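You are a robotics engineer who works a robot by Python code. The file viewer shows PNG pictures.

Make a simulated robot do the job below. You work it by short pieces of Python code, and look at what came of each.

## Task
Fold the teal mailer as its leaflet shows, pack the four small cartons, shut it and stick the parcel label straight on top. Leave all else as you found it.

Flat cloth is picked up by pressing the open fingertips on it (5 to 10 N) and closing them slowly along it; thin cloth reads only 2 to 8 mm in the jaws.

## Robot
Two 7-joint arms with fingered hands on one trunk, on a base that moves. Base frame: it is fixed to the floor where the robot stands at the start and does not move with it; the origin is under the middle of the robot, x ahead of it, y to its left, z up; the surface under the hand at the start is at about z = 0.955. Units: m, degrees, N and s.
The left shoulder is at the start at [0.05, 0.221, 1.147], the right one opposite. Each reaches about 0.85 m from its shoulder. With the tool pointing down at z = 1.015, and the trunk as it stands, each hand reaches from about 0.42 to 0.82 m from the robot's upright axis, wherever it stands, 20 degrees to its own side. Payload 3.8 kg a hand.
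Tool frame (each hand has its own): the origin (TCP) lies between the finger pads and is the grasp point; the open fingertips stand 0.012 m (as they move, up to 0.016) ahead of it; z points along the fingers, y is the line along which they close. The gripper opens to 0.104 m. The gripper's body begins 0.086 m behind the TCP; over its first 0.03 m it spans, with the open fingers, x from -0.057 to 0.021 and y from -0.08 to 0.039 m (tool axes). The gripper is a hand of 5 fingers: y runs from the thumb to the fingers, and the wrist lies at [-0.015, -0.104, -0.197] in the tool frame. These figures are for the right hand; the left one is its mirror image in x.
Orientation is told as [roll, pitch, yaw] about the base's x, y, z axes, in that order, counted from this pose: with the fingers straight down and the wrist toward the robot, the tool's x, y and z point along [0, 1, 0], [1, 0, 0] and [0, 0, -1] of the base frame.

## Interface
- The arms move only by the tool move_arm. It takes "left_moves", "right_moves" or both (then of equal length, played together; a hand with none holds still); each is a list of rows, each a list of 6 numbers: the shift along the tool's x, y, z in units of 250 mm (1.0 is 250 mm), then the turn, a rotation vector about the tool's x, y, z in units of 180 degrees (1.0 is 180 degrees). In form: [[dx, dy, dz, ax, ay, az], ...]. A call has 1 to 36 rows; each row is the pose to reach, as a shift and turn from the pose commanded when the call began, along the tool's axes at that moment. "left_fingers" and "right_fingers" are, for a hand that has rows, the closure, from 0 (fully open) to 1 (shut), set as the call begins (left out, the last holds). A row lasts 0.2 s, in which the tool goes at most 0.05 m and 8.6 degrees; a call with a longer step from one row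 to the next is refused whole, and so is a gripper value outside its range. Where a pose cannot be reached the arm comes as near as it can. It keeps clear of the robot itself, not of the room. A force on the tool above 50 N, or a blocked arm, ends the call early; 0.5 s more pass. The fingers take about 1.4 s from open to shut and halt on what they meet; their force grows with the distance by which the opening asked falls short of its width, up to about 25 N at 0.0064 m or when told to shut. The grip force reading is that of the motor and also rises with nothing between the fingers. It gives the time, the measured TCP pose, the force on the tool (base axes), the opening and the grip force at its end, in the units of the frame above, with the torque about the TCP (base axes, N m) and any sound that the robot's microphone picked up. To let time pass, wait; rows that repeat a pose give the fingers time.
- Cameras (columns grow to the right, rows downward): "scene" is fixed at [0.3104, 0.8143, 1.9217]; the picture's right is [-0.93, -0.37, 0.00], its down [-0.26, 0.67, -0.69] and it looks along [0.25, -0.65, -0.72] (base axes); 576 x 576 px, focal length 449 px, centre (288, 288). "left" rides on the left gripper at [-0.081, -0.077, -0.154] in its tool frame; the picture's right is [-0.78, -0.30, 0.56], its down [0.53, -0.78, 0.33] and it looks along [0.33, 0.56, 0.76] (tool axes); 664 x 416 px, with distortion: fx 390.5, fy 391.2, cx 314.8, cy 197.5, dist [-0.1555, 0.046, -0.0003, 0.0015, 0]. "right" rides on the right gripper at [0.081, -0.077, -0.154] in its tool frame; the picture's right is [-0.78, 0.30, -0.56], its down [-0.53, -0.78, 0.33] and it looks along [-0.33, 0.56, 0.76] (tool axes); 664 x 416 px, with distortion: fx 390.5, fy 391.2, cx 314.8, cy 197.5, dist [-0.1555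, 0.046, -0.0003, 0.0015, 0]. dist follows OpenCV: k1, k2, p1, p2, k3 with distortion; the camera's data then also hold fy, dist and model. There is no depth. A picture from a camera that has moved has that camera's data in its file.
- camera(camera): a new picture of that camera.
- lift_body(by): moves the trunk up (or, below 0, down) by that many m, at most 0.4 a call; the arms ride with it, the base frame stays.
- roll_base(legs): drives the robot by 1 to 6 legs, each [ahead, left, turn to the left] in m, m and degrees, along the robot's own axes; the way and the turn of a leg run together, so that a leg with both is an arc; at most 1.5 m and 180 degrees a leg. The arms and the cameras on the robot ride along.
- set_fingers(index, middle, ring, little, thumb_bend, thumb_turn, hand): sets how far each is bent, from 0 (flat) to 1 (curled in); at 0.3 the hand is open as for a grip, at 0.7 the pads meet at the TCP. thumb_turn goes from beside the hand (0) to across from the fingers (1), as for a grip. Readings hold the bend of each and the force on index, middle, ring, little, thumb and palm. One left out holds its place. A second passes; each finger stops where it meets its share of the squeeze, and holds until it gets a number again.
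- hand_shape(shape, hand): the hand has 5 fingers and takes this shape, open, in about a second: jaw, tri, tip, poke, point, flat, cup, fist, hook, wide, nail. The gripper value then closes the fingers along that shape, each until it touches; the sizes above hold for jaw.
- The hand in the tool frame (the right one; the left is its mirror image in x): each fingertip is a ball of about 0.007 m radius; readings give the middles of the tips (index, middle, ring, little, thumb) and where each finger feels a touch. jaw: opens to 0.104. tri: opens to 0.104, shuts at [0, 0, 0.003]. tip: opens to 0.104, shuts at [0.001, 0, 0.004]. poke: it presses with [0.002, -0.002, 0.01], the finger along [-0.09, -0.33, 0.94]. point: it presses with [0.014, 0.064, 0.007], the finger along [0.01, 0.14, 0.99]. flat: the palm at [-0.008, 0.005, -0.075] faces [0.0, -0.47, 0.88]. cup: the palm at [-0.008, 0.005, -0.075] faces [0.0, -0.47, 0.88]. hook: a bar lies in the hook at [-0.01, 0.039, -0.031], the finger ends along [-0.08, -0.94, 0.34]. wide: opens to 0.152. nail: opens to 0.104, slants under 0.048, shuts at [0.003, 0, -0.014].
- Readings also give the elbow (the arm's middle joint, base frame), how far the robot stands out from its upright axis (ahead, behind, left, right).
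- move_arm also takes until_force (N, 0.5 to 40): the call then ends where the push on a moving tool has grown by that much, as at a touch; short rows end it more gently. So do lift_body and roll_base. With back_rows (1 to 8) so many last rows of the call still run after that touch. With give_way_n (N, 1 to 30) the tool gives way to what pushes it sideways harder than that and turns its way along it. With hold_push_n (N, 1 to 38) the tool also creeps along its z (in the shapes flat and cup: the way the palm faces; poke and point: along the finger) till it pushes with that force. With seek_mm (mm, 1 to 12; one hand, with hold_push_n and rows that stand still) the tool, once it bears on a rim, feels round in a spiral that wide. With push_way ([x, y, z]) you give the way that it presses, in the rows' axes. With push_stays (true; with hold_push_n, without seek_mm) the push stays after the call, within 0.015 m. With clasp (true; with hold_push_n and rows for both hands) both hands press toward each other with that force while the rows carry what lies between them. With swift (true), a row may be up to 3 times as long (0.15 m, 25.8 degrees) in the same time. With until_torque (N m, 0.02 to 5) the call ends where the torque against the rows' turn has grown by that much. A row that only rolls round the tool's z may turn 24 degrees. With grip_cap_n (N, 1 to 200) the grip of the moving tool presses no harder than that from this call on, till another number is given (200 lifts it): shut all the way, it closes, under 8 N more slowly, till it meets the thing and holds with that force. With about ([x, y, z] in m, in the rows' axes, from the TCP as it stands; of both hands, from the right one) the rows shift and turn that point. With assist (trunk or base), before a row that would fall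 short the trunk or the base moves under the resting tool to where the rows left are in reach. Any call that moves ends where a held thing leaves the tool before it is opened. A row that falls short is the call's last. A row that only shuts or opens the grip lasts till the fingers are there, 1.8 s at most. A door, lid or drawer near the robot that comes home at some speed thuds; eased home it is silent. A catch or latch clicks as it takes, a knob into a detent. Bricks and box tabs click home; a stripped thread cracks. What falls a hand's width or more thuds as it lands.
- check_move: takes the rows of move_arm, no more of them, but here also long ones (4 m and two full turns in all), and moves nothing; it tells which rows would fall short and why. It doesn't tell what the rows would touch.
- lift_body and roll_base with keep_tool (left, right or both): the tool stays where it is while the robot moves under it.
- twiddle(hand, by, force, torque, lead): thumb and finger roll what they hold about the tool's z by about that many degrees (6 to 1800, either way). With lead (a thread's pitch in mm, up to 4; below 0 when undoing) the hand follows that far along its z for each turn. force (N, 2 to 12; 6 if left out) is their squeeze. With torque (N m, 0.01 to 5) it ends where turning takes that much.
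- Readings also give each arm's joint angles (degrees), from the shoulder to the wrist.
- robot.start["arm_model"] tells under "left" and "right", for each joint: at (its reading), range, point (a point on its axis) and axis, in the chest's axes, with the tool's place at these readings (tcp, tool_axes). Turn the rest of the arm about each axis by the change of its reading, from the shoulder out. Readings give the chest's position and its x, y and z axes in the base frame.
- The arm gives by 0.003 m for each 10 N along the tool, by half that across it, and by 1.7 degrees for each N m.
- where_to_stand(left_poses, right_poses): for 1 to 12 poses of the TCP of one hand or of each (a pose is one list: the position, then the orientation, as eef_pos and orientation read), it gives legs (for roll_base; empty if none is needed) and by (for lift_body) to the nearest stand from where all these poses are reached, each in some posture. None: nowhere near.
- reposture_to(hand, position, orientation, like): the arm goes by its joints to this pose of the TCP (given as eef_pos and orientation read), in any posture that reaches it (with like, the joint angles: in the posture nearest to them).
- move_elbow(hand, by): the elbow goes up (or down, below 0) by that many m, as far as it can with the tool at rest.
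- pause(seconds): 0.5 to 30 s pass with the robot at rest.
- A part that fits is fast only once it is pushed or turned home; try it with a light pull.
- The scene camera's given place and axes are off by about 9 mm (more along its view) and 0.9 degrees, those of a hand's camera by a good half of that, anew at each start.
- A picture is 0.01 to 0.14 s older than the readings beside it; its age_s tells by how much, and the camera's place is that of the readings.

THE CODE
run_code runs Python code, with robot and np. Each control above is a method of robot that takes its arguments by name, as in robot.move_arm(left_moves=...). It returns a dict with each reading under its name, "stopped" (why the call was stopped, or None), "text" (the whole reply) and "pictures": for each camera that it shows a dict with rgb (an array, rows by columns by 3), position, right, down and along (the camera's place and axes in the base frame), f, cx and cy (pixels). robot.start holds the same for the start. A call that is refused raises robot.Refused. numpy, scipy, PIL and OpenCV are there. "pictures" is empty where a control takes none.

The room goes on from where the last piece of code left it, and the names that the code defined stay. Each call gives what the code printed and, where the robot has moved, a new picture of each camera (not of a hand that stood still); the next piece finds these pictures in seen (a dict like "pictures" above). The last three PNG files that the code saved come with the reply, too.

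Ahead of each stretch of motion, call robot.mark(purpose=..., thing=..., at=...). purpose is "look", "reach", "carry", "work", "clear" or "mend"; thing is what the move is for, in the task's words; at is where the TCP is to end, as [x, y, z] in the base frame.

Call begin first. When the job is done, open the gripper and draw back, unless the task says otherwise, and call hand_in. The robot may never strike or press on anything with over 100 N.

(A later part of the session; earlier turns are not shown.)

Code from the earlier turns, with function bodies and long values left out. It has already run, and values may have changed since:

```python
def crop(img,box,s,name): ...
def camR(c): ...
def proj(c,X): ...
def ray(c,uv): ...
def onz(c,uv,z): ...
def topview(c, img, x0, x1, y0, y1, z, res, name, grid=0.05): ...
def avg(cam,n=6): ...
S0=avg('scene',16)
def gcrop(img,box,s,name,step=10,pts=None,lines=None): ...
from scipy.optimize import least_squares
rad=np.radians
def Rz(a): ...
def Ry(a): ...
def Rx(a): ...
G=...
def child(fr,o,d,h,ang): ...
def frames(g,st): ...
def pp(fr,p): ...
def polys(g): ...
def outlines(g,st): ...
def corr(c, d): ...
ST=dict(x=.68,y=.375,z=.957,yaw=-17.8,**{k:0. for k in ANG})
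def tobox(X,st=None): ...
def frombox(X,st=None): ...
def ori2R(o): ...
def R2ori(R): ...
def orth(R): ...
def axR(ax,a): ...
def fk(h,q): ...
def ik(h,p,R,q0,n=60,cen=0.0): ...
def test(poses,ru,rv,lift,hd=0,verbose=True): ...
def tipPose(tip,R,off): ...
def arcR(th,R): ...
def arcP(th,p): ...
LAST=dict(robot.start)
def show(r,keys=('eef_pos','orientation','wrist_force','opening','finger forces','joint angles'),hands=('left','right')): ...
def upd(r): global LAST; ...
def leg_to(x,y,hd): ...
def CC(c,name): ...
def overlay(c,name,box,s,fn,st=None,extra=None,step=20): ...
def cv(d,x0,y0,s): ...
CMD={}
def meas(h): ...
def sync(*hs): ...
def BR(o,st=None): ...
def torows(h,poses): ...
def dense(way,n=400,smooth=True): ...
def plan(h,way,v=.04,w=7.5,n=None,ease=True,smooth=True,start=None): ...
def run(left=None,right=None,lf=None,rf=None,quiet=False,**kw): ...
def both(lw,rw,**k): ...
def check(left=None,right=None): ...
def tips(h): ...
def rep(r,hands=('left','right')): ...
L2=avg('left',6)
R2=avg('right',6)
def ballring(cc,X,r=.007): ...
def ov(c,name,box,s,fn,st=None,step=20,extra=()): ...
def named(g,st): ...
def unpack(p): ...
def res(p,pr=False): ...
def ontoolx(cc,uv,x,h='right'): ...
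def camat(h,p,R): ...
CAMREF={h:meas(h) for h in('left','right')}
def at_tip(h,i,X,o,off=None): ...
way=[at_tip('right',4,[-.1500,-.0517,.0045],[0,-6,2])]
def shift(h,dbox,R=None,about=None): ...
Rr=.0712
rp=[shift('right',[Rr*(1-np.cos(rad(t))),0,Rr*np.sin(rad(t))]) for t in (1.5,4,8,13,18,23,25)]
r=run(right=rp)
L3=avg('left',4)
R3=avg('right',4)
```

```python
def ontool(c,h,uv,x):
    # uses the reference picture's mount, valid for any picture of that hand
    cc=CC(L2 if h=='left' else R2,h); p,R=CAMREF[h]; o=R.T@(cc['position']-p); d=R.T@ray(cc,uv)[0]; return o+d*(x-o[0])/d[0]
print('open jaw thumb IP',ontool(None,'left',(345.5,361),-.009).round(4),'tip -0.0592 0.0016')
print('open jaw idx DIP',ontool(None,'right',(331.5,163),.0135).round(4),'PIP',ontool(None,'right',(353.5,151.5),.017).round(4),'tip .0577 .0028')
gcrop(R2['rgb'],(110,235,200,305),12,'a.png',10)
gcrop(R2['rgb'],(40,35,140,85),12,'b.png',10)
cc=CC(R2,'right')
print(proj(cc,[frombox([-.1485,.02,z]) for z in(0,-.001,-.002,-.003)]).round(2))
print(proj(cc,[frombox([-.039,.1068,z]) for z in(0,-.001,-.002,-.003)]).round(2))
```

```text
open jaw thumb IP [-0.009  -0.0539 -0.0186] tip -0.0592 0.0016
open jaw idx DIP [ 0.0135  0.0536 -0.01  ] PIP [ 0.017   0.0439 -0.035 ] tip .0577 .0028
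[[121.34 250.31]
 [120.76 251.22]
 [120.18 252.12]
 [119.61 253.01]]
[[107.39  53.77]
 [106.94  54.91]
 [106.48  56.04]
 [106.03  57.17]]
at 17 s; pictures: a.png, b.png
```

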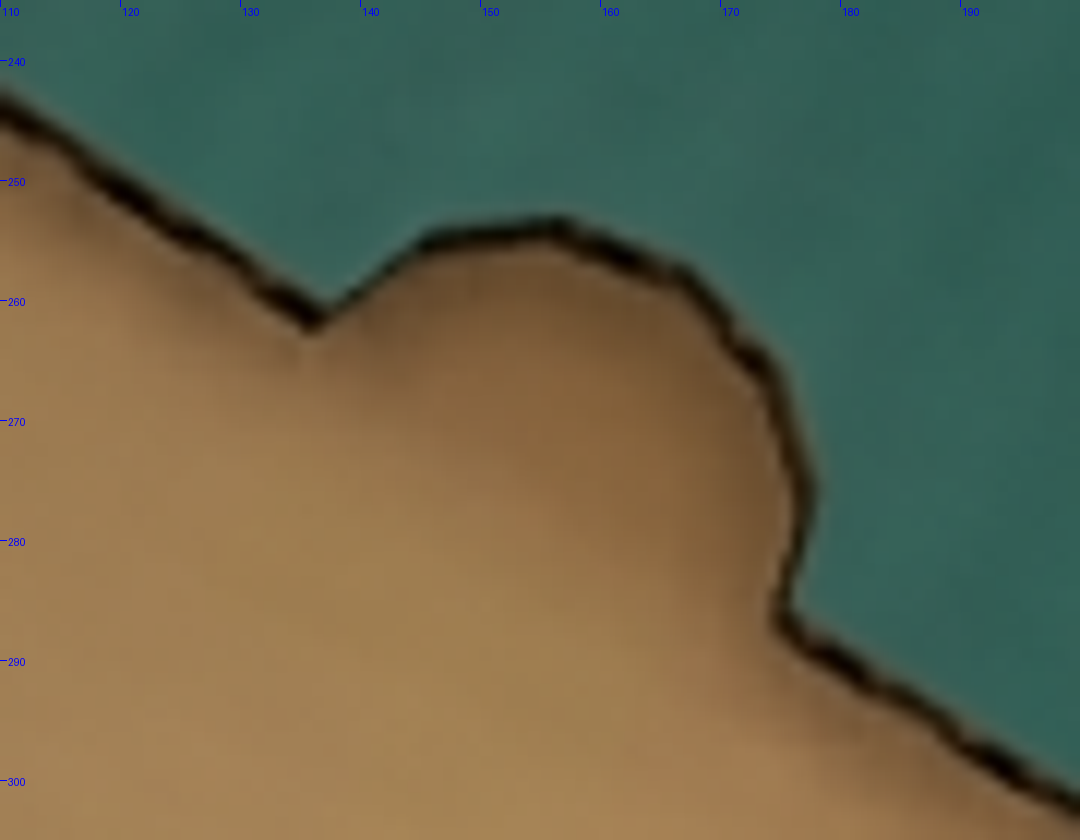

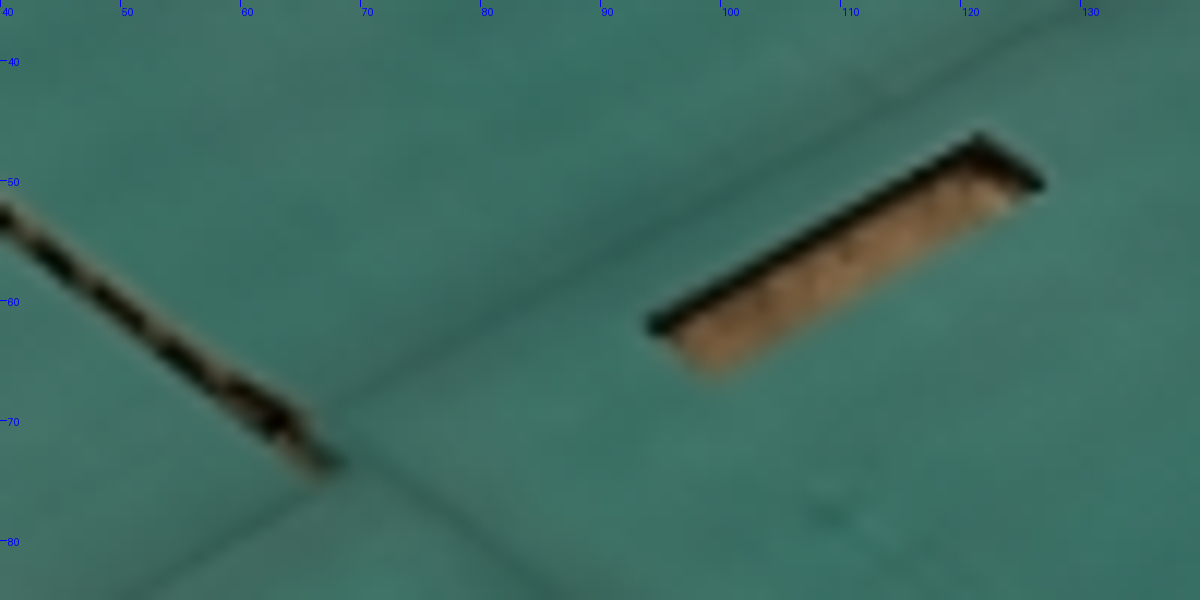

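```python
sync('right')
lw=[(frombox([-.012,.057,.017]),BR([0,0,-95])),(frombox([-.012,.062,.0135]),BR([0,0,-95]))]
rw=[at_tip('right',4,[-.161,-.055,.02],[0,-22,0])]
lp=plan('left',lw,n=4,ease=False); rp=plan('right',rw,n=4)
t=check(lp,rp)
CMDs=dict(CMD)
t2=check(right=[at_tip('right',4,[-.161,-.055,-.012],[0,-22,0]),at_tip('right',4,[-.14,-.055,-.012],[0,-22,0]),at_tip('right',4,[-.125,-.055,.04],[0,-15,0]),at_tip('right',4,[-.055,-.055,.062],[0,-5,0])])
```

```text
check: every row is in reach
left fingertips at the last pose, as now bent (base frame): [[0.668, 0.412, 0.961], [0.683, 0.405, 0.962], [0.698, 0.398, 0.965], [0.711, 0.391, 0.977], [0.699, 0.472, 0.962]]
right fingertips at the last pose, as now bent (base frame): [[0.559, 0.358, 0.998], [0.516, 0.361, 1.016], [0.505, 0.348, 1.023], [0.499, 0.338, 1.029], [0.509, 0.375, 0.977]]
check: every row is in reach
right fingertips at the last pose, as now bent (base frame): [[0.663, 0.323, 1.023], [0.627, 0.325, 1.054], [0.619, 0.311, 1.061], [0.614, 0.301, 1.068], [0.609, 0.342, 1.019]]
at 17 s; pictures: scene
```

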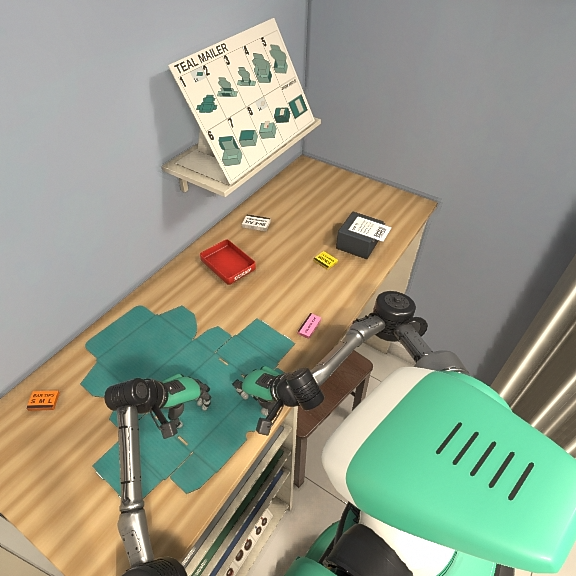

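```python
robot.mark(purpose='mend',thing='teal mailer: hold it with the pads',at=[float(v) for v in lw[-1][0]])
r=run(lp,rp,lf=0.03); print(r['left_fingertips'])
r=run(left=[CMD['left']]*4,hold_push_n=8,push_stays=True)
pL0=meas('left')
robot.mark(purpose='work',thing='teal mailer: slide its front wall over the table edge',at=[float(v) for v in frombox([-.077,.062,.012])])
r=upd(robot.roll_base(legs=[[-.065,0,0]])); sync(); rep(r); print(r['robot x, y, heading'])
```

```text
t 18.2 stopped: None ['left_touch: [-, [0.0106, 0.0675, 0.0098], -, -, -]', "left joints allow a turn about the tool's z of: [100.0, -230.0]", "right joints allow a turn about the tool's z of: [280.0, 0.0]"]
  left box [-0.0116  0.06    0.0106] ori [ -0.1   0.1 -95. ] err [ 0.4 -2.  -2.9] F [ 0.6 -2.   3.8] ff [0.1, 4.1, 0.0, 0.1, 0.0, 0.0] open 0.0951 q [74.5, 29.1, -51.0, 80.9, 93.6, -88.8, -50.4]
     idx [-0.0231  0.0032  0.0069] mid [-0.0061 -0.0044  0.0083] thumb [-0.007   0.1184  0.0096]
  right box [-0.1288 -0.0557  0.0177] ori [  0.1 -22.1  -0.2] err [-0.2  1.4  0.8] F [-0.2  0.2 -0.5] ff [0.0, 0.0, 0.1, 0.1, 0.1, 0.0] open 0.0424 q [90.7, 41.2, -90.9, 143.9, -156.4, 102.0, -83.9]
     idx [-0.1089 -0.0548  0.0416] mid [-0.1499 -0.0644  0.06  ] thumb [-0.1612 -0.0535  0.0207]
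[[-0.0065, 0.0576, 0.0036], [0.0111, 0.0637, 0.0022], [0.0283, 0.0586, 0.0014], [0.0435, 0.056, -0.0191], [-0.0004, -0.0585, 0.0011]]
t 19.1 stopped: None ['left_mean force: [-0.67, -3.26, 7.03]', 'left_still pressing with: 8', 'left_touch: [-, [0.0075, 0.0621, 0.0113], -, -, -]', 'right_mean force: [-0.15, -0.27, 0.02]', "left joints allow a turn about the tool's z of: [100.0, -230.0]"]
  left box [-0.0128  0.0593  0.0097] ori [  0.4  -0.5 -94.9] err [0. 0. 0.] F [-1.2 -2.2  8. ] ff [0.1, 8.3, 0.0, 0.0, 0.0, 0.1] open 0.094 q [74.2, 29.2, -50.7, 81.1, 93.7, -88.4, -50.8]
     idx [-0.0239  0.0024  0.007 ] mid [-0.0064 -0.0003  0.0076] thumb [-0.0082  0.1177  0.0081]
t 20.8 stopped: None ['left_touch: [-, [0.0085, 0.0548, 0.0118], -, -, -]']
  left box [-0.0787  0.0637  0.012 ] ori [  0.2  -0.5 -95. ] err [0. 0. 0.] F [-1.2  5.1 10.1] ff [0.0, 10.7, 0.0, 0.0, 0.1, 0.0] open 0.0924 q [74.3, 29.4, -50.6, 81.1, 93.8, -88.7, -50.8]
     idx [-0.09    0.0068  0.0093] mid [-0.073  0.009  0.009] thumb [-0.0741  0.122   0.0104]
  right box [-0.1939 -0.0551  0.0183] ori [ -0.  -21.9   0. ] err [0. 0. 0.] F [-0.1 -0.7  0.9] ff [0.1, 0.0, 0.0, 0.1, 0.0, 0.0] open 0.0424 q [90.7, 41.3, -90.7, 143.8, -156.2, 101.9, -84.1]
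     idx [-0.1739 -0.0541  0.0421] mid [-0.2149 -0.0639  0.0606] thumb [-0.2263 -0.0531  0.0215]
[0.0945, 0.5542, -17.2]
at 21 s; pictures: scene, right, left
```

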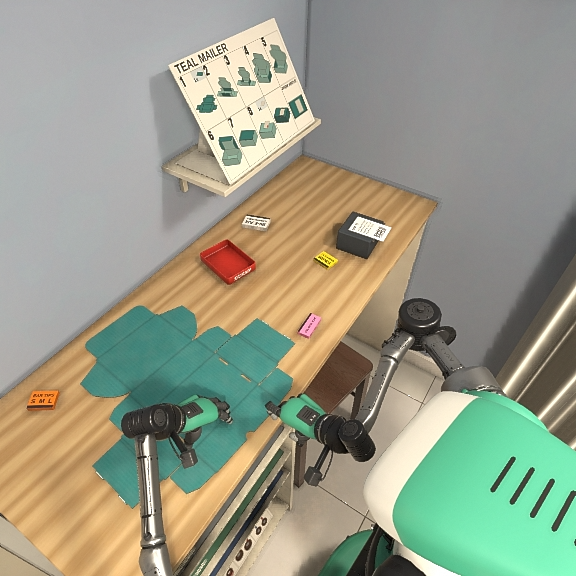

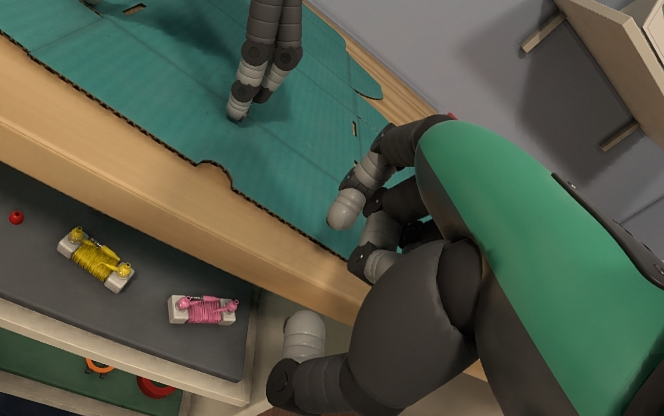

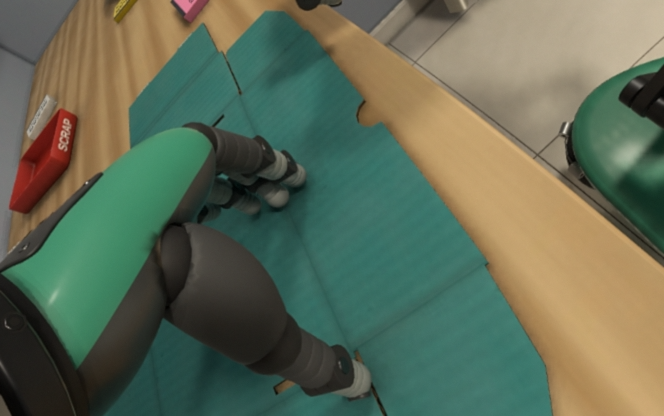

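```python
def lean(o,ax,a): return Rz(ST['yaw'])@{'u':Rx,'v':Ry}[ax](a)@ori2R(o)
RL=lean([0,0,-92],'v',-10)
print(RL.T@[0,0,1])
lw=[shift('left',[.008,0,.008]),(frombox([-.02,.052,.017]),RL),(frombox([-.012,.048,.0115]),RL)]
lp=plan('left',lw,v=.03)
robot.mark(purpose='mend',thing='teal mailer: hold it with the pads',at=[float(v) for v in lw[-1][0]])
r=run(left=lp); print(r['left_fingertips'])
dn=lambda h:[float(v) for v in CMD[h][1].T@[0,0,-1]]
r=run(left=[CMD['left']]*3,hold_push_n=7,push_way=dn('left')); print(r['left_fingertips'])
```

```text
[ 0.1735424  -0.00606023 -0.98480775]
t 22.3 stopped: None ['left_touch: [[-0.0067, 0.0567, 0.0089], -, -, -, -]', "left joints allow a turn about the tool's z of: [50.0, -140.0]"]
  left box [-0.0133  0.0465  0.0103] ori [ 10.    0.6 -91.9] err [-1.3 -1.5 -1.2] F [-0.3 -0.2  1. ] ff [0.5, 0.0, 0.0, 0.0, 0.0, 0.0] open 0.0936 q [77.4, 23.6, -51.7, 71.9, 86.1, -81.7, -56.8]
     idx [-0.0208 -0.011   0.0055] mid [-0.0036 -0.0119  0.0083] thumb [-0.0116  0.1049  0.0098]
[[-0.0063, 0.0577, 0.0032], [0.0112, 0.058, 0.0034], [0.0283, 0.0586, 0.0014], [0.0435, 0.056, -0.0191], [-0.0004, -0.0585, 0.0011]]
t 23.4 stopped: None ['left_mean force: [0.03, 0.49, 5.47]', 'left_touch: [[-0.0098, 0.0601, 0.0093], [0.0069, 0.0589, 0.0125], -, -, -]', 'right_mean force: [-0.01, -0.24, -0.23]', "left joints allow a turn about the tool's z of: [50.0, -140.0]"]
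  left box [-0.0123  0.045   0.0108] ori [ 10.1  -0.4 -91.9] err [0. 0. 0.] F [ 0.1 -0.4  7. ] ff [3.5, 3.7, 0.1, 0.0, 0.1, 0.1] open 0.0932 q [76.9, 23.7, -51.3, 71.9, 86.3, -81.1, -57.2]
     idx [-0.0199 -0.0093  0.0067] mid [-0.0034 -0.0117  0.0091] thumb [-0.0106  0.1035  0.0093]
[[-0.0065, 0.0545, 0.0034], [0.0102, 0.0564, 0.004], [0.0283, 0.0586, 0.0014], [0.0435, 0.056, -0.0191], [-0.0004, -0.0585, 0.0011]]
at 23 s; pictures: scene, left
```

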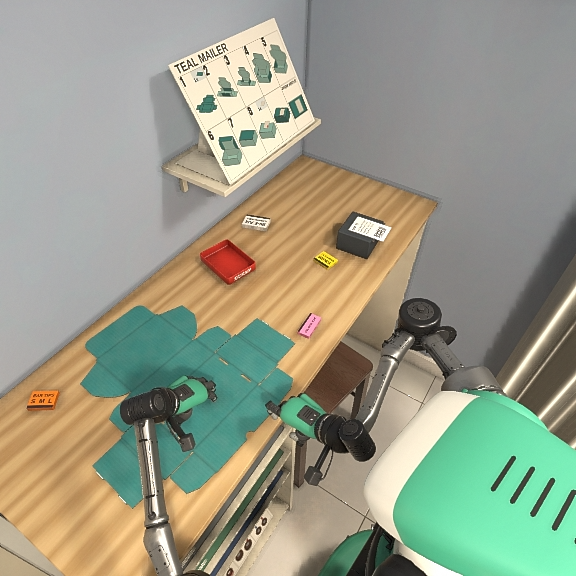

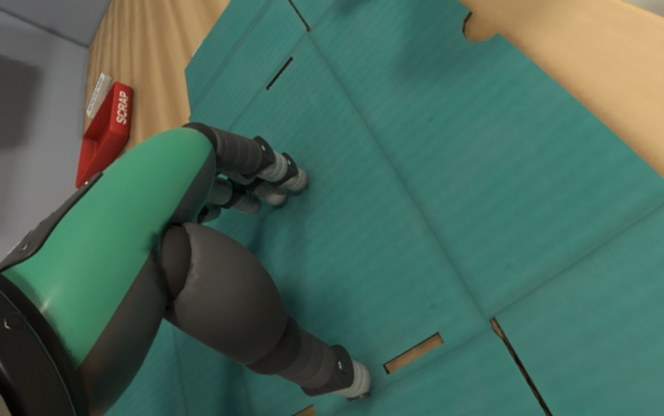

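```python
r=upd(robot.hand_shape(shape='wide',hand='left')); print(r['left_fingertips'],r['left_bend'],r['left_finger forces']); sync('left')
T=np.array(r['left_fingertips'])
RL=BR([0,0,-92]); zt=T[[0,1,2,4],2].max()
lw=[(frombox([-.012,.072,zt+.007+.002]),RL)]
r=run(left=plan('left',lw,v=.02))
r=run(left=[CMD['left']]*3,hold_push_n=8,push_way=dn('left')); print(r['left_fingertips'])
```

```text
[[-0.0058, 0.0817, -0.0135], [0.0115, 0.0812, -0.0118], [0.0288, 0.082, -0.0149], [0.0449, 0.0748, -0.034], [0.0009, -0.0827, -0.0135]] [0.14, 0.17, 0.14, 0.03, 0.0, 1.0] [0.0, 0.0, 0.1, 0.0, 0.0, 0.0]
t 26.2 stopped: None ["left joints allow a turn about the tool's z of: [30.0, -200.0]"]
  left box [-0.0119  0.0719 -0.0032] ori [  0.5  -0.1 -91.9] err [ 0.1 -0.1 -0.4] F [ 0.2  0.5 -0.5] ff [0.0, 0.1, 0.1, 0.0, 0.0, 0.0] open 0.1515 q [79.2, 20.9, -51.0, 59.5, 90.4, -88.6, -60.7]
     idx [-0.0205 -0.0104  0.0108] mid [-0.0043 -0.0115  0.0102] thumb [-0.0092  0.1562  0.0117]
t 27.3 stopped: None ['left_mean force: [0.35, 0.62, 4.1]', 'left_touch: [-, [0.0076, 0.0873, -0.0068], -, -, [0.0015, -0.0844, -0.0092]]', 'right_mean force: [-0.11, 0.16, -0.17]', "left joints allow a turn about the tool's z of: [30.0, -200.0]"]
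  left box [-0.0122  0.0738 -0.0071] ori [  0.5  -0.6 -91.8] err [0. 0. 0.] F [0.2 1.9 5.9] ff [0.3, 4.9, 0.0, 0.0, 1.6, 0.1] open 0.1516 q [78.6, 20.9, -50.8, 59.2, 90.4, -88.1, -61.4]
     idx [-0.0206 -0.0084  0.0076] mid [-0.004  -0.0103  0.0076] thumb [-0.0087  0.1572  0.0088]
[[-0.0058, 0.0826, -0.0139], [0.0109, 0.084, -0.0137], [0.0288, 0.0828, -0.0166], [0.0459, 0.0776, -0.0379], [0.0011, -0.0833, -0.0167]]
at 27 s; pictures: scene, left
```

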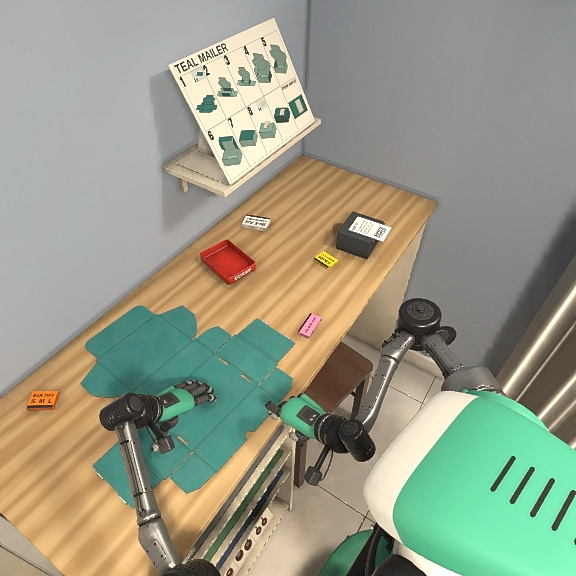

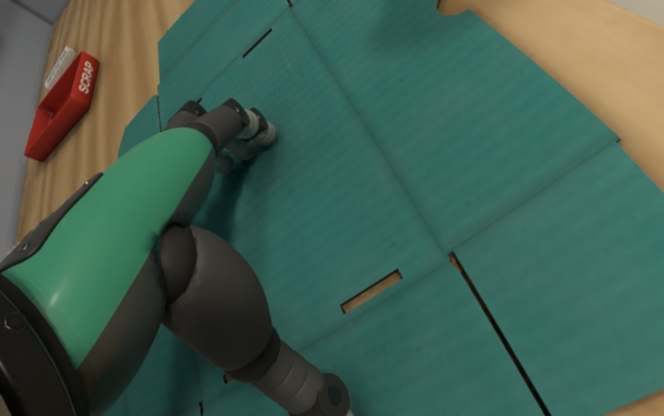

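```python
robot.mark(purpose='work',thing='teal mailer: slide its front wall over the table edge',at=[float(v) for v in frombox([-.077,.074,-.008])])
lp=plan('left',[shift('left',[-.02,0,0])],n=3,ease=False)
r=run(left=lp,hold_push_n=8,push_way=dn('left')); print(r['left_fingertips'])
L3=avg('left',3); ov(L3,'left',(100,0,664,416),2,'a.png')
```

```text
t 28.4 stopped: None ['left_touch: [-, [0.0082, 0.0891, -0.0064], -, -, [-0.0002, -0.0848, -0.0094]]', "left joints allow a turn about the tool's z of: [40.0, -210.0]"]
  left box [-0.0316  0.0721 -0.0077] ori [  0.7  -0.7 -91.8] err [0. 0. 0.] F [ 2.8 -0.9  7.7] ff [0.1, 5.4, 0.0, 0.0, 2.1, 0.0] open 0.1516 q [75.8, 24.4, -50.1, 67.6, 90.6, -87.6, -57.4]
     idx [-0.0401 -0.0101  0.0072] mid [-0.0222 -0.0131  0.0074] thumb [-0.0287  0.1566  0.007 ]
[[-0.0058, 0.0826, -0.0139], [0.0122, 0.085, -0.0139], [0.0288, 0.0828, -0.0166], [0.0459, 0.0776, -0.0379], [0.0005, -0.0844, -0.0157]]
at 28 s; pictures: scene, left, a.png
```

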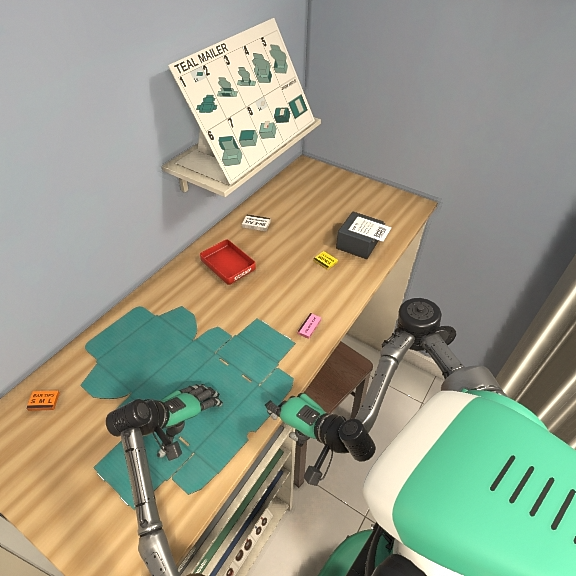

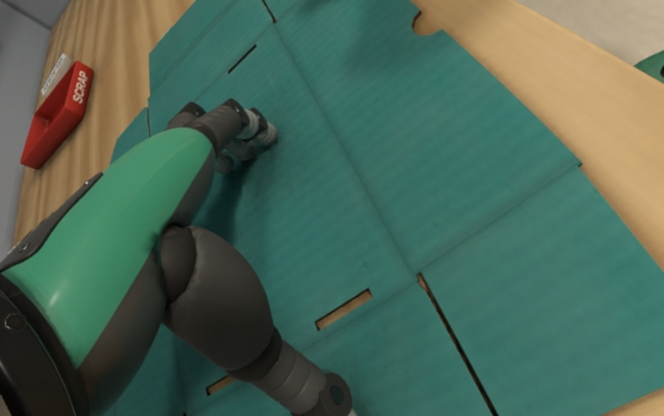

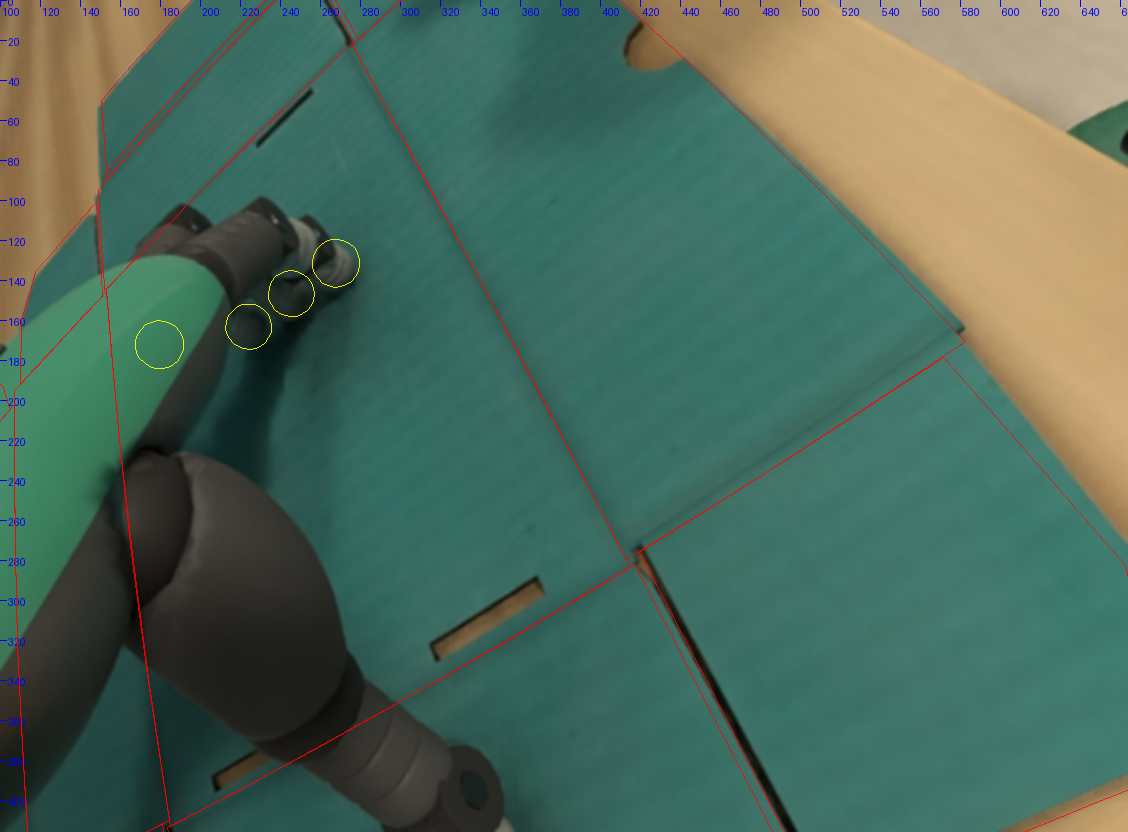

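```python
S3=avg('scene',6); R3=avg('right',6)
ov(S3,'scene',(70,295,305,515),5,'c.png'); gcrop(R3['rgb'],(180,0,400,130),6,'b.png',10)
r=upd(robot.pause(seconds=0.5)) if False else None
print(LAST['left_bend'])
```

```text
[0.14, 0.15, 0.13, 0.0, 0.0, 1.0]
at 28 s; pictures: c.png, b.png
```

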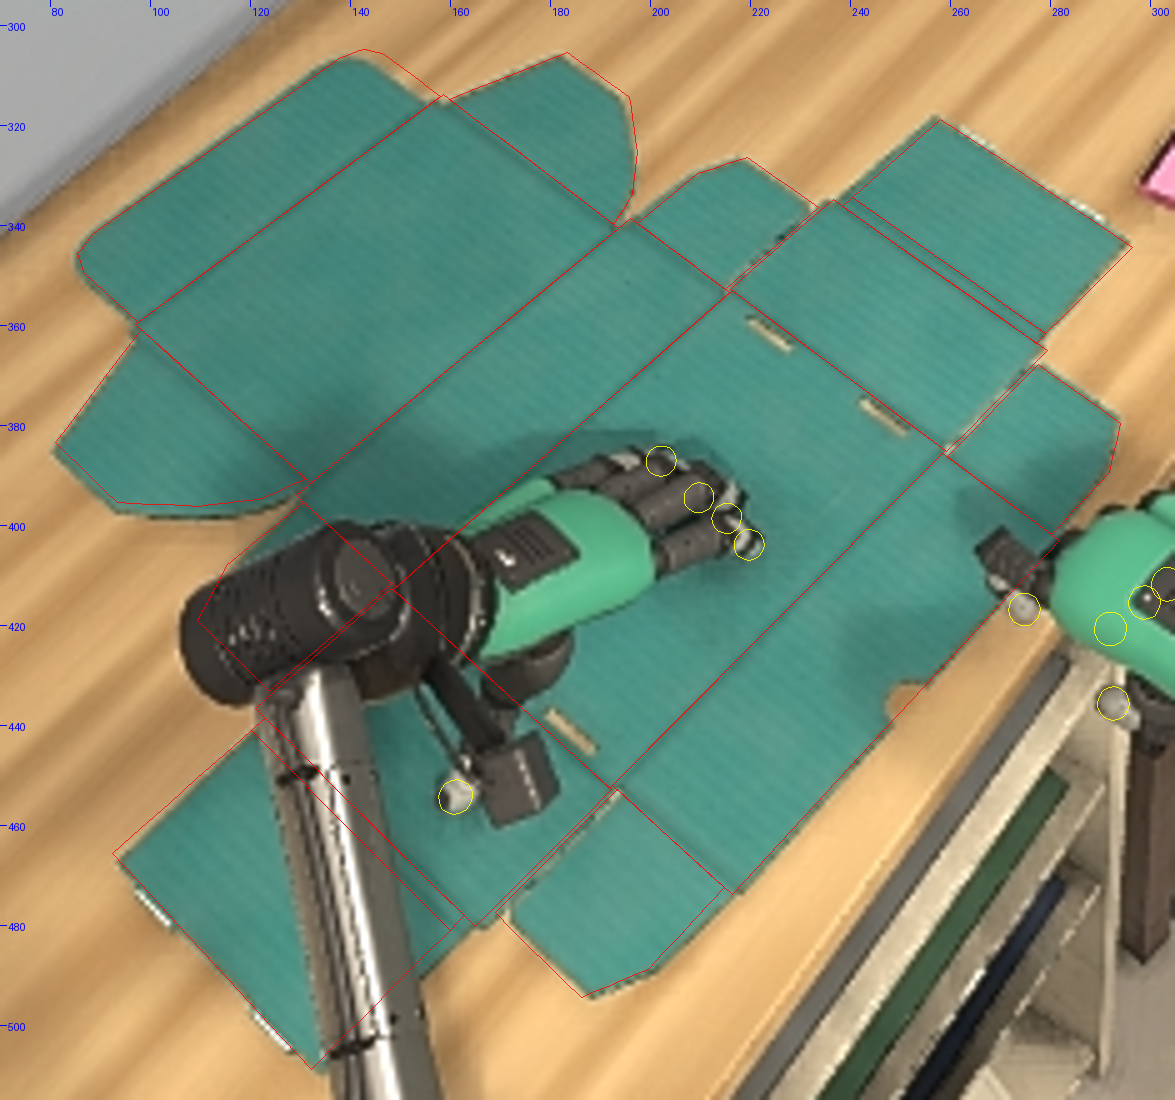

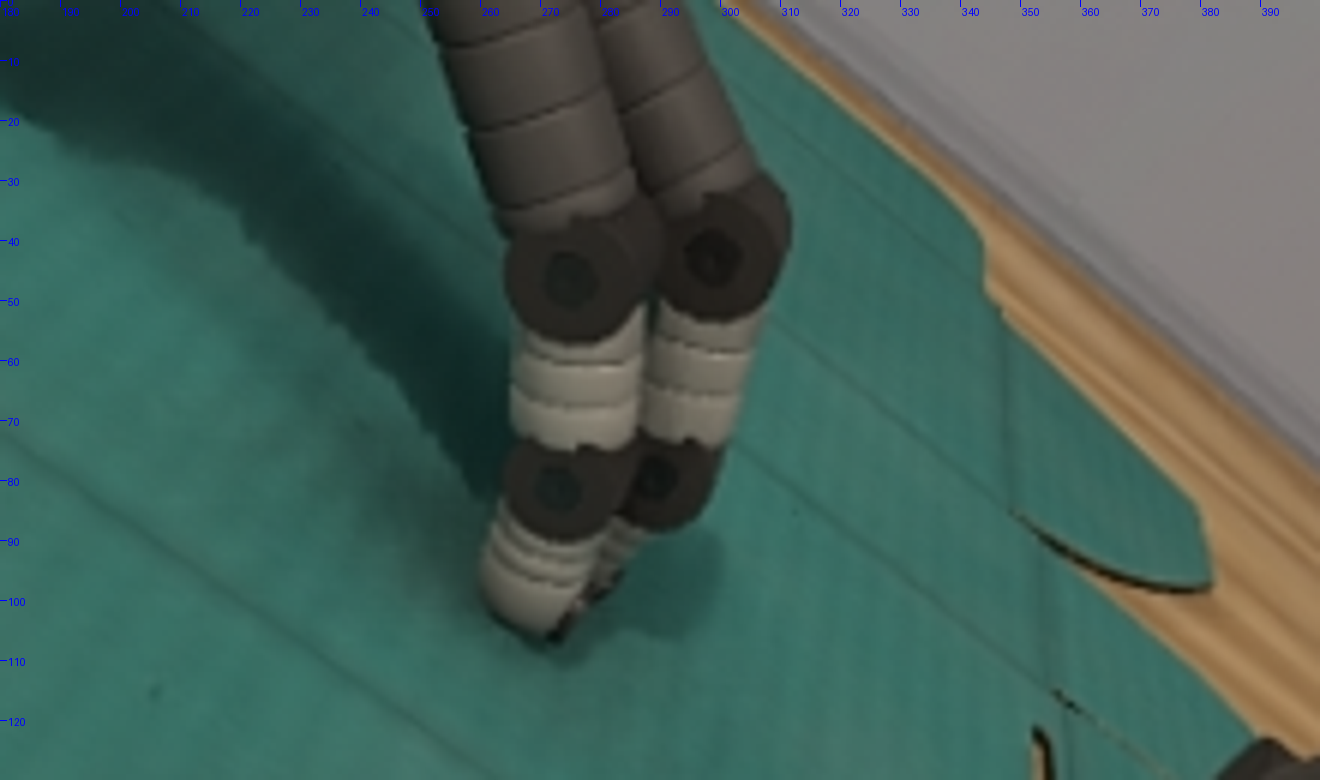

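```python
robot.mark(purpose='mend',thing='teal mailer: hold it with the pads',at=[float(v) for v in frombox([-.012,.09,-.012])])
r=upd(robot.set_fingers(index=0.0,middle=0.0,ring=0.0,hand='left')); sync('left'); rep(r,['left']); print(r['left_fingertips'],r['left_bend'])
```

```text
t 29.6 stopped: None ['left_mean force: [0.81, -0.68, 5.45]', 'left_touch: [-, [0.01, 0.0963, -0.0102], -, -, [0.0013, -0.0836, -0.0083]]', 'right_mean force: [-0.11, -0.07, 0.26]']
  left box [-0.0321  0.0727 -0.0086] ori [  0.6   0.1 -92. ] err [0. 0. 0.] F [0.  0.9 5.8] ff [0.0, 1.9, 0.0, 0.1, 3.8, 0.0] open 0.1664 q [76.0, 24.2, -50.5, 67.4, 90.2, -88.1, -57.3]
     idx [-0.0478 -0.0239  0.0165] mid [-0.0248 -0.0238  0.0068] thumb [-0.028   0.1565  0.0072]
[[-0.0121, 0.0971, -0.0254], [0.0108, 0.0962, -0.0154], [0.0328, 0.0907, -0.0179], [0.0459, 0.0776, -0.0379], [0.0014, -0.0839, -0.0156]] [0.0, 0.08, 0.07, 0.0, 0.0, 1.0]
at 30 s; pictures: scene, left
```

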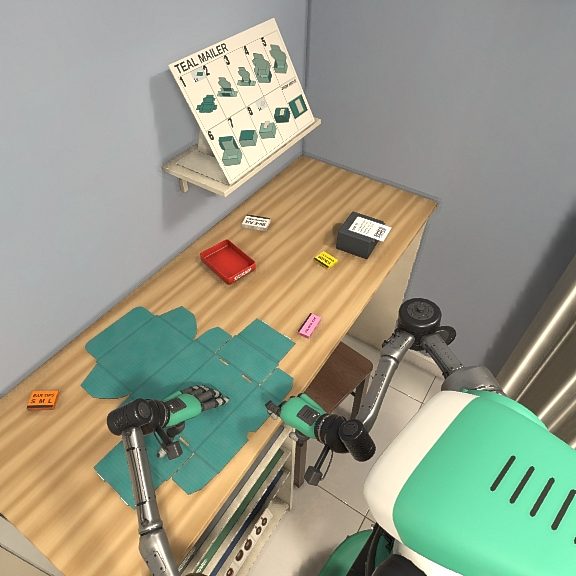

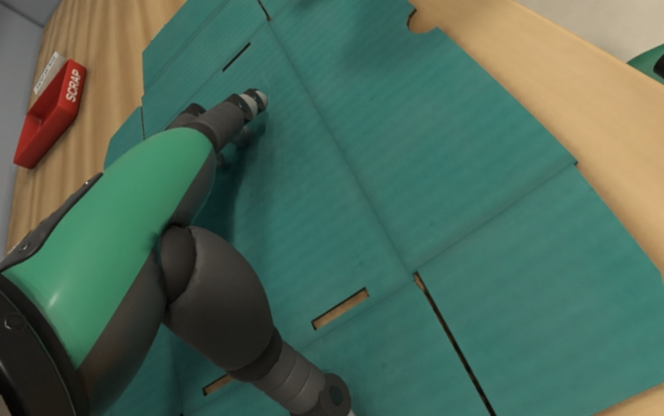

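```python
robot.mark(purpose='work',thing='teal mailer: slide its front wall over the table edge',at=[float(v) for v in frombox([-.097,.073,-.01])])
Rn=Rz(ST['yaw'])@Rx(1.2)@Rz(-ST['yaw'])@CMD['left'][1]
way=[shift('left',[0,0,-.001],Rn),shift('left',[-.02,0,-.001],Rn)]
lp=[way[0]]+plan('left',way[1:],n=3,ease=False,start=way[0])
r=run(left=lp,hold_push_n=8,push_way=dn('left')); print(r['left_fingertips'])
L3=avg('left',3); ov(L3,'left',(100,0,664,416),2,'a.png')
```

```text
t 30.9 stopped: None ['left_touch: [-, -, -, -, [0.0018, -0.084, -0.0098]]', "left joints allow a turn about the tool's z of: [60.0, -220.0]"]
  left box [-0.0513  0.0735 -0.0107] ori [  0.5   1.7 -92.3] err [0. 0. 0.] F [ 1.5 -0.3  4.9] ff [0.0, 0.1, 0.0, 0.0, 5.0, 0.0] open 0.1655 q [74.1, 26.7, -50.7, 74.2, 89.5, -88.2, -53.7]
     idx [-0.0667 -0.0226  0.0104] mid [-0.045  -0.0349  0.0084] thumb [-0.0464  0.1569  0.0075]
[[-0.0114, 0.0959, -0.024], [0.0107, 0.1074, -0.0222], [0.0332, 0.0972, -0.0218], [0.0459, 0.0776, -0.0379], [0.0017, -0.0841, -0.0157]]
at 31 s; pictures: scene, left, a.png
```

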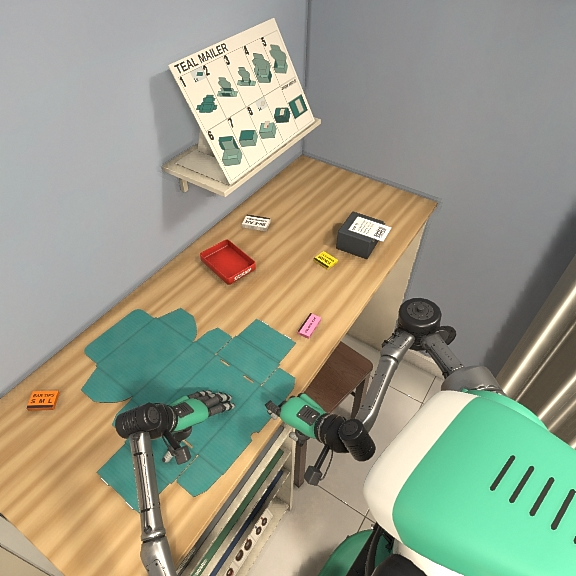

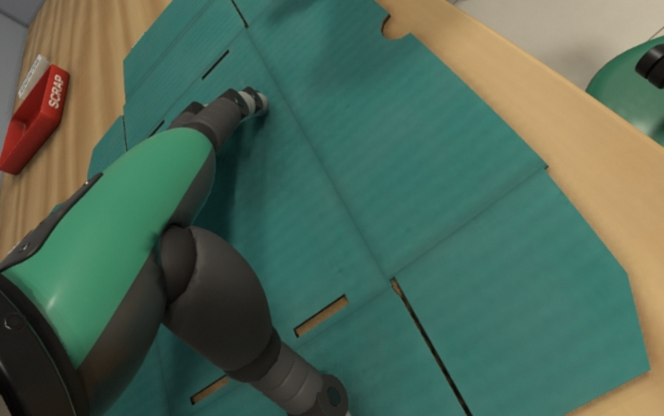

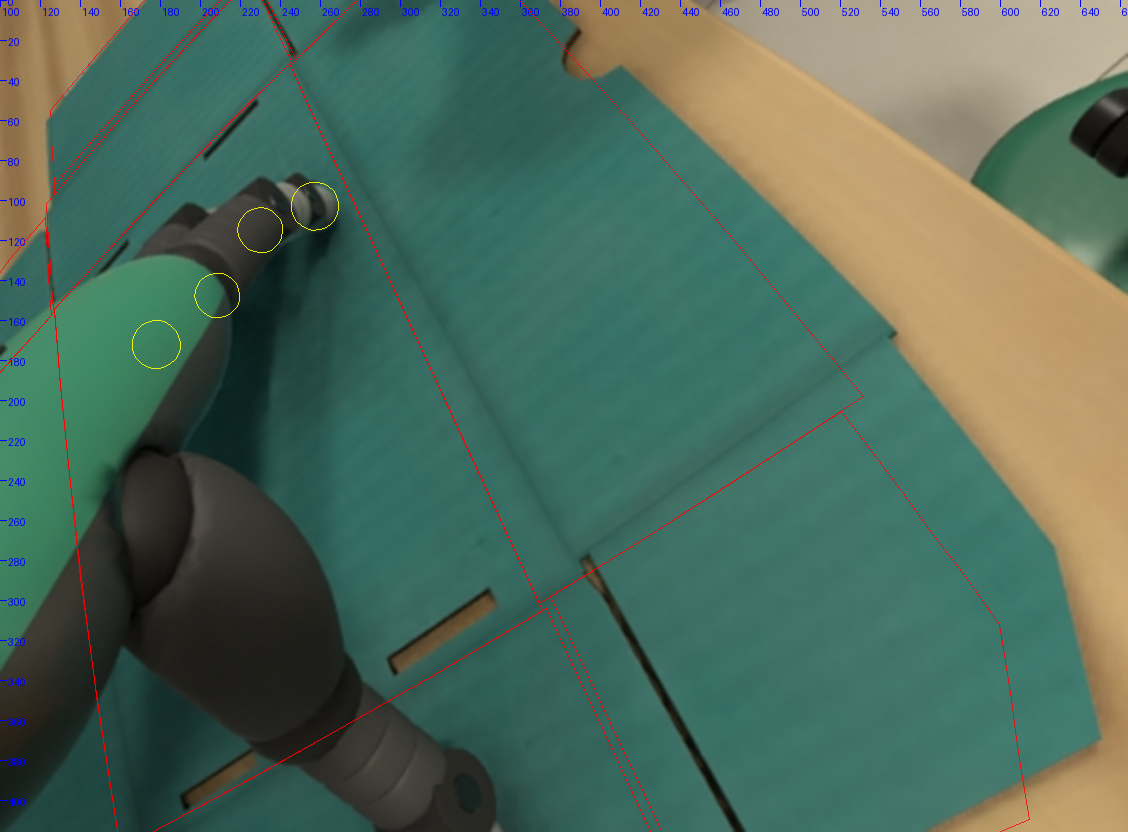

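```python
def fit(obs,keys,prior=None,apply=True,st0=None):
    st0=dict(st0 or ST)
    def res(p):
        st=dict(st0); st.update(zip(keys,p)); N=named(G,st); r=[]
        for n,c,o in obs:
            r+=list(((proj(CC(c,n),[N[k] for k in o])-np.array(list(o.values())))/(0.6 if n=='scene' else 2.0)).ravel())
        for k,v in zip(keys,p): r.append((v-st0[k])/(.2 if k in 'xyz' else 200))
        return np.array(r)
    s=least_squares(res,[st0[k] for k in keys],x_scale=[.001 if k in 'xyz' else 1 for k in keys])
    sd=np.sqrt(np.diag(np.linalg.inv(s.jac.T@s.jac)))
    print('fit rms %.2f'%np.sqrt(np.mean(s.fun**2)),{k:'%.4f+-%.4f'%(v,e) if k in 'xyz' else '%.1f+-%.1f'%(v,e) for k,v,e in zip(keys,s.x,sd)})
    st=dict(st0); st.update(zip(keys,map(float,s.x)))
    if apply: ST.update(st)
    return st
ST0=dict(ST)
fit([('left',L3,cv(dict(slotFL=(443,631),topFL=(896,333),e2FL=(1055,547),e1FL=(1101,738),nL=(621,66),nR=(579,31),slotFR=(231,129)),100,0,2))],['x','y','yaw'])
print('moved',tobox([ST['x'],ST['y'],ST['z']],ST0).round(4),tobox(frombox([-.03,.157,0]),ST0).round(4))
EDGE=np.array([onz(CC(S0,'scene'),uv,.9555)[0] for uv in((297,400),(170,575))]); print(tobox(EDGE).round(3))
S3=avg('scene',4); ov(S3,'scene',(70,295,305,515),5,'c.png',extra=[EDGE])
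```

```text
fit rms 0.29 {'x': '0.6719+-0.0006', 'y': '0.3800+-0.0004', 'yaw': '-15.4+-0.2'}
moved [-0.007   0.0005  0.    ] [-0.044  0.156  0.   ]
[[-0.17  -0.132 -0.002]
 [-0.194  0.301 -0.002]]
at 31 s; pictures: c.png
```

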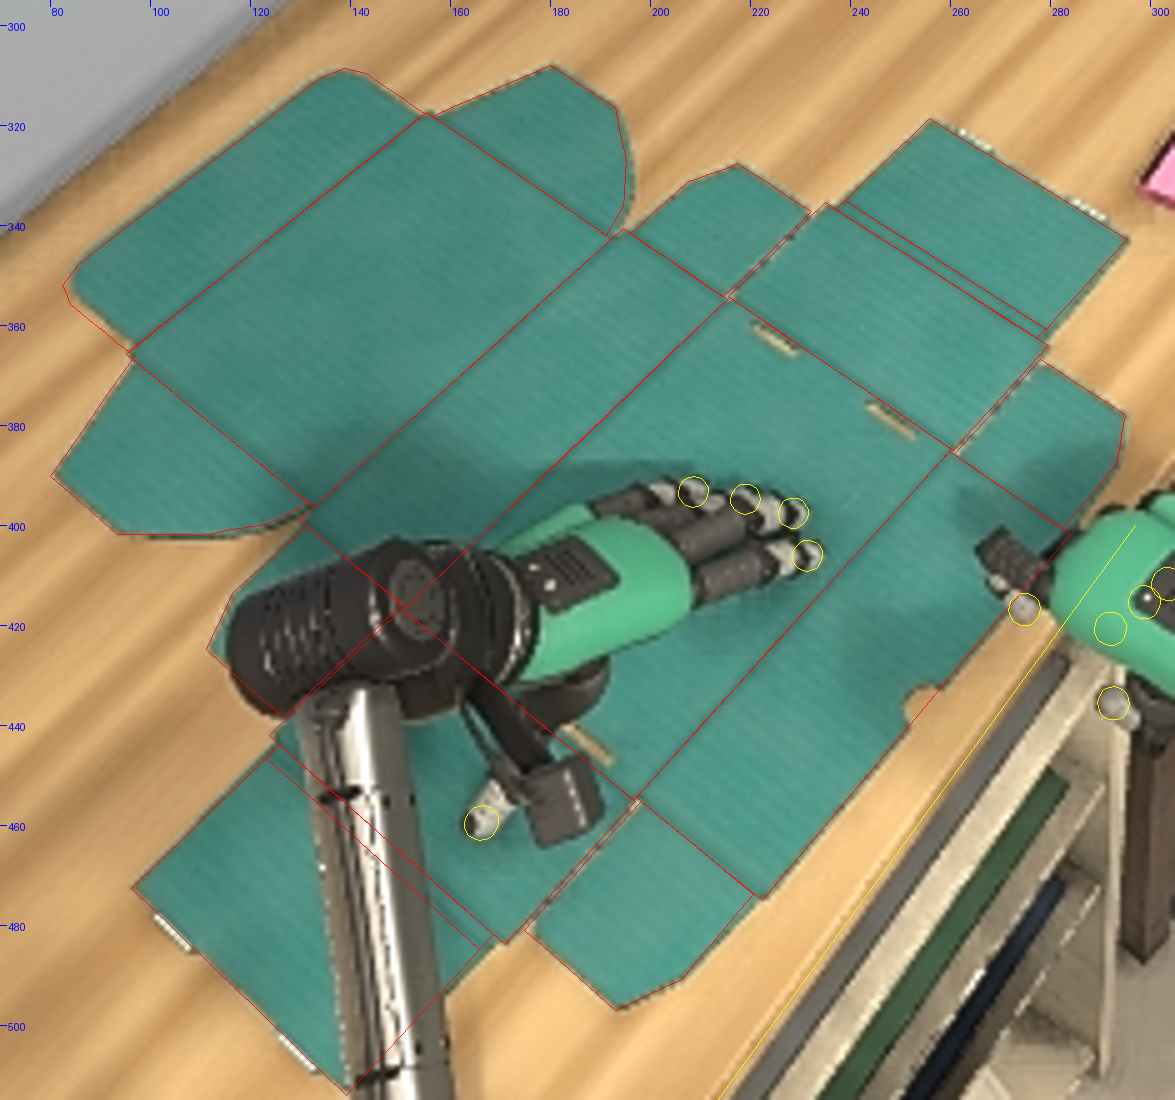

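```python
RL=BR([0,5,-92])
lw=[shift('left',[.004,.002,.006]),at_tip('left',1,[-.008,-.02,.012],RL),at_tip('left',1,[0,-.018,.005],RL)]
robot.mark(purpose='reach',thing='teal mailer',at=[float(v) for v in lw[-1][0]])
r=run(left=plan('left',lw,v=.022))
r=run(left=[CMD['left']]*3,hold_push_n=8,push_way=dn('left')); print(r['left_fingertips'])
```

```text
t 32.2 stopped: None ['left_touch: [-, [0.0089, 0.1086, -0.0173], -, -, -]', "left joints allow a turn about the tool's z of: [30.0, -200.0]"]
  left box [-0.0078  0.0903 -0.0089] ori [ -0.4   3.6 -92.3] err [-0.9 -0.9 -1.1] F [-1.6  1.2  5.2] ff [0.0, 5.3, 0.0, 0.0, 0.0, 0.0] open 0.1651 q [78.3, 23.0, -51.4, 62.9, 87.8, -89.8, -57.1]
     idx [-0.0235 -0.0061  0.0097] mid [-0.0025 -0.0194  0.0068] thumb [-0.0036  0.1731  0.0112]
t 33.3 stopped: None ['left_mean force: [0.17, 0.48, 5.38]', 'left_touch: [-, [0.0061, 0.1092, -0.0184], -, -, -]', 'right_mean force: [0.32, 0.1, 0.11]', "left joints allow a turn about the tool's z of: [30.0, -200.0]"]
  left box [-0.006   0.0888 -0.0119] ori [ -0.2   3.  -91.4] err [0. 0. 0.] F [ 2.6 -0.2  7.6] ff [0.1, 6.8, 0.0, 0.1, 0.1, 0.0] open 0.1651 q [77.9, 23.1, -51.1, 63.0, 87.7, -88.9, -56.8]
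     idx [-0.0203 -0.0076  0.0077] mid [-0.0031 -0.0203  0.0043] thumb [-0.0032  0.1719  0.0073]
[[-0.0119, 0.0956, -0.0246], [0.0056, 0.108, -0.0219], [0.0332, 0.1004, -0.0264], [0.0459, 0.0776, -0.0379], [0.0007, -0.084, -0.0148]]
at 33 s; pictures: scene, left
```

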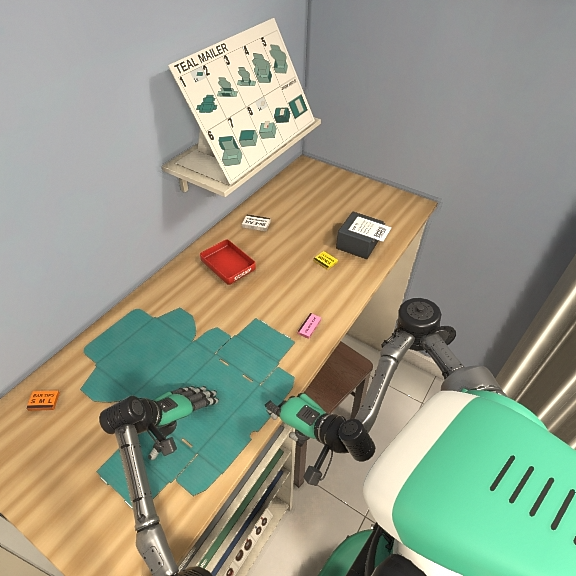

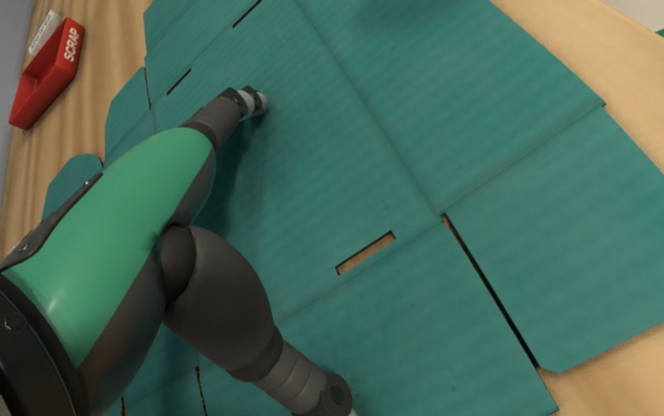

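```python
way=[shift('left',[-.06,0,0])]
robot.mark(purpose='work',thing='teal mailer: slide its front wall over the table edge',at=[float(v) for v in way[-1][0]])
r=run(left=plan('left',way,v=.012),hold_push_n=8,push_way=dn('left'),push_stays=True); print(r['left_fingertips'])
L3=avg('left',3); R3=avg('right',3); gcrop(L3['rgb'],(100,0,664,416),2,'a.png',20); gcrop(R3['rgb'],(0,0,450,416),2.5,'b.png',20)
```

```text
t 35.0 stopped: None ['left_still pressing with: 8', 'left_touch: [-, [0.0079, 0.1062, -0.0149], -, -, -]', "left joints allow a turn about the tool's z of: [110.0, -220.0]"]
  left box [-0.0659  0.0897 -0.0105] ori [ -0.1   2.6 -91.1] err [0. 0. 0.] F [1.6 1.  9.4] ff [0.0, 8.5, 0.1, 0.1, 0.1, 0.0] open 0.1655 q [70.4, 32.2, -48.8, 84.6, 88.6, -87.9, -46.3]
     idx [-0.0797 -0.0067  0.0098] mid [-0.0598 -0.0175  0.0051] thumb [-0.0635  0.1729  0.0081]
[[-0.0119, 0.0956, -0.0246], [0.0082, 0.1062, -0.0204], [0.0332, 0.1004, -0.0264], [0.0459, 0.0776, -0.0379], [0.0007, -0.084, -0.0148]]
at 35 s; pictures: scene, left, a.png, b.png
```

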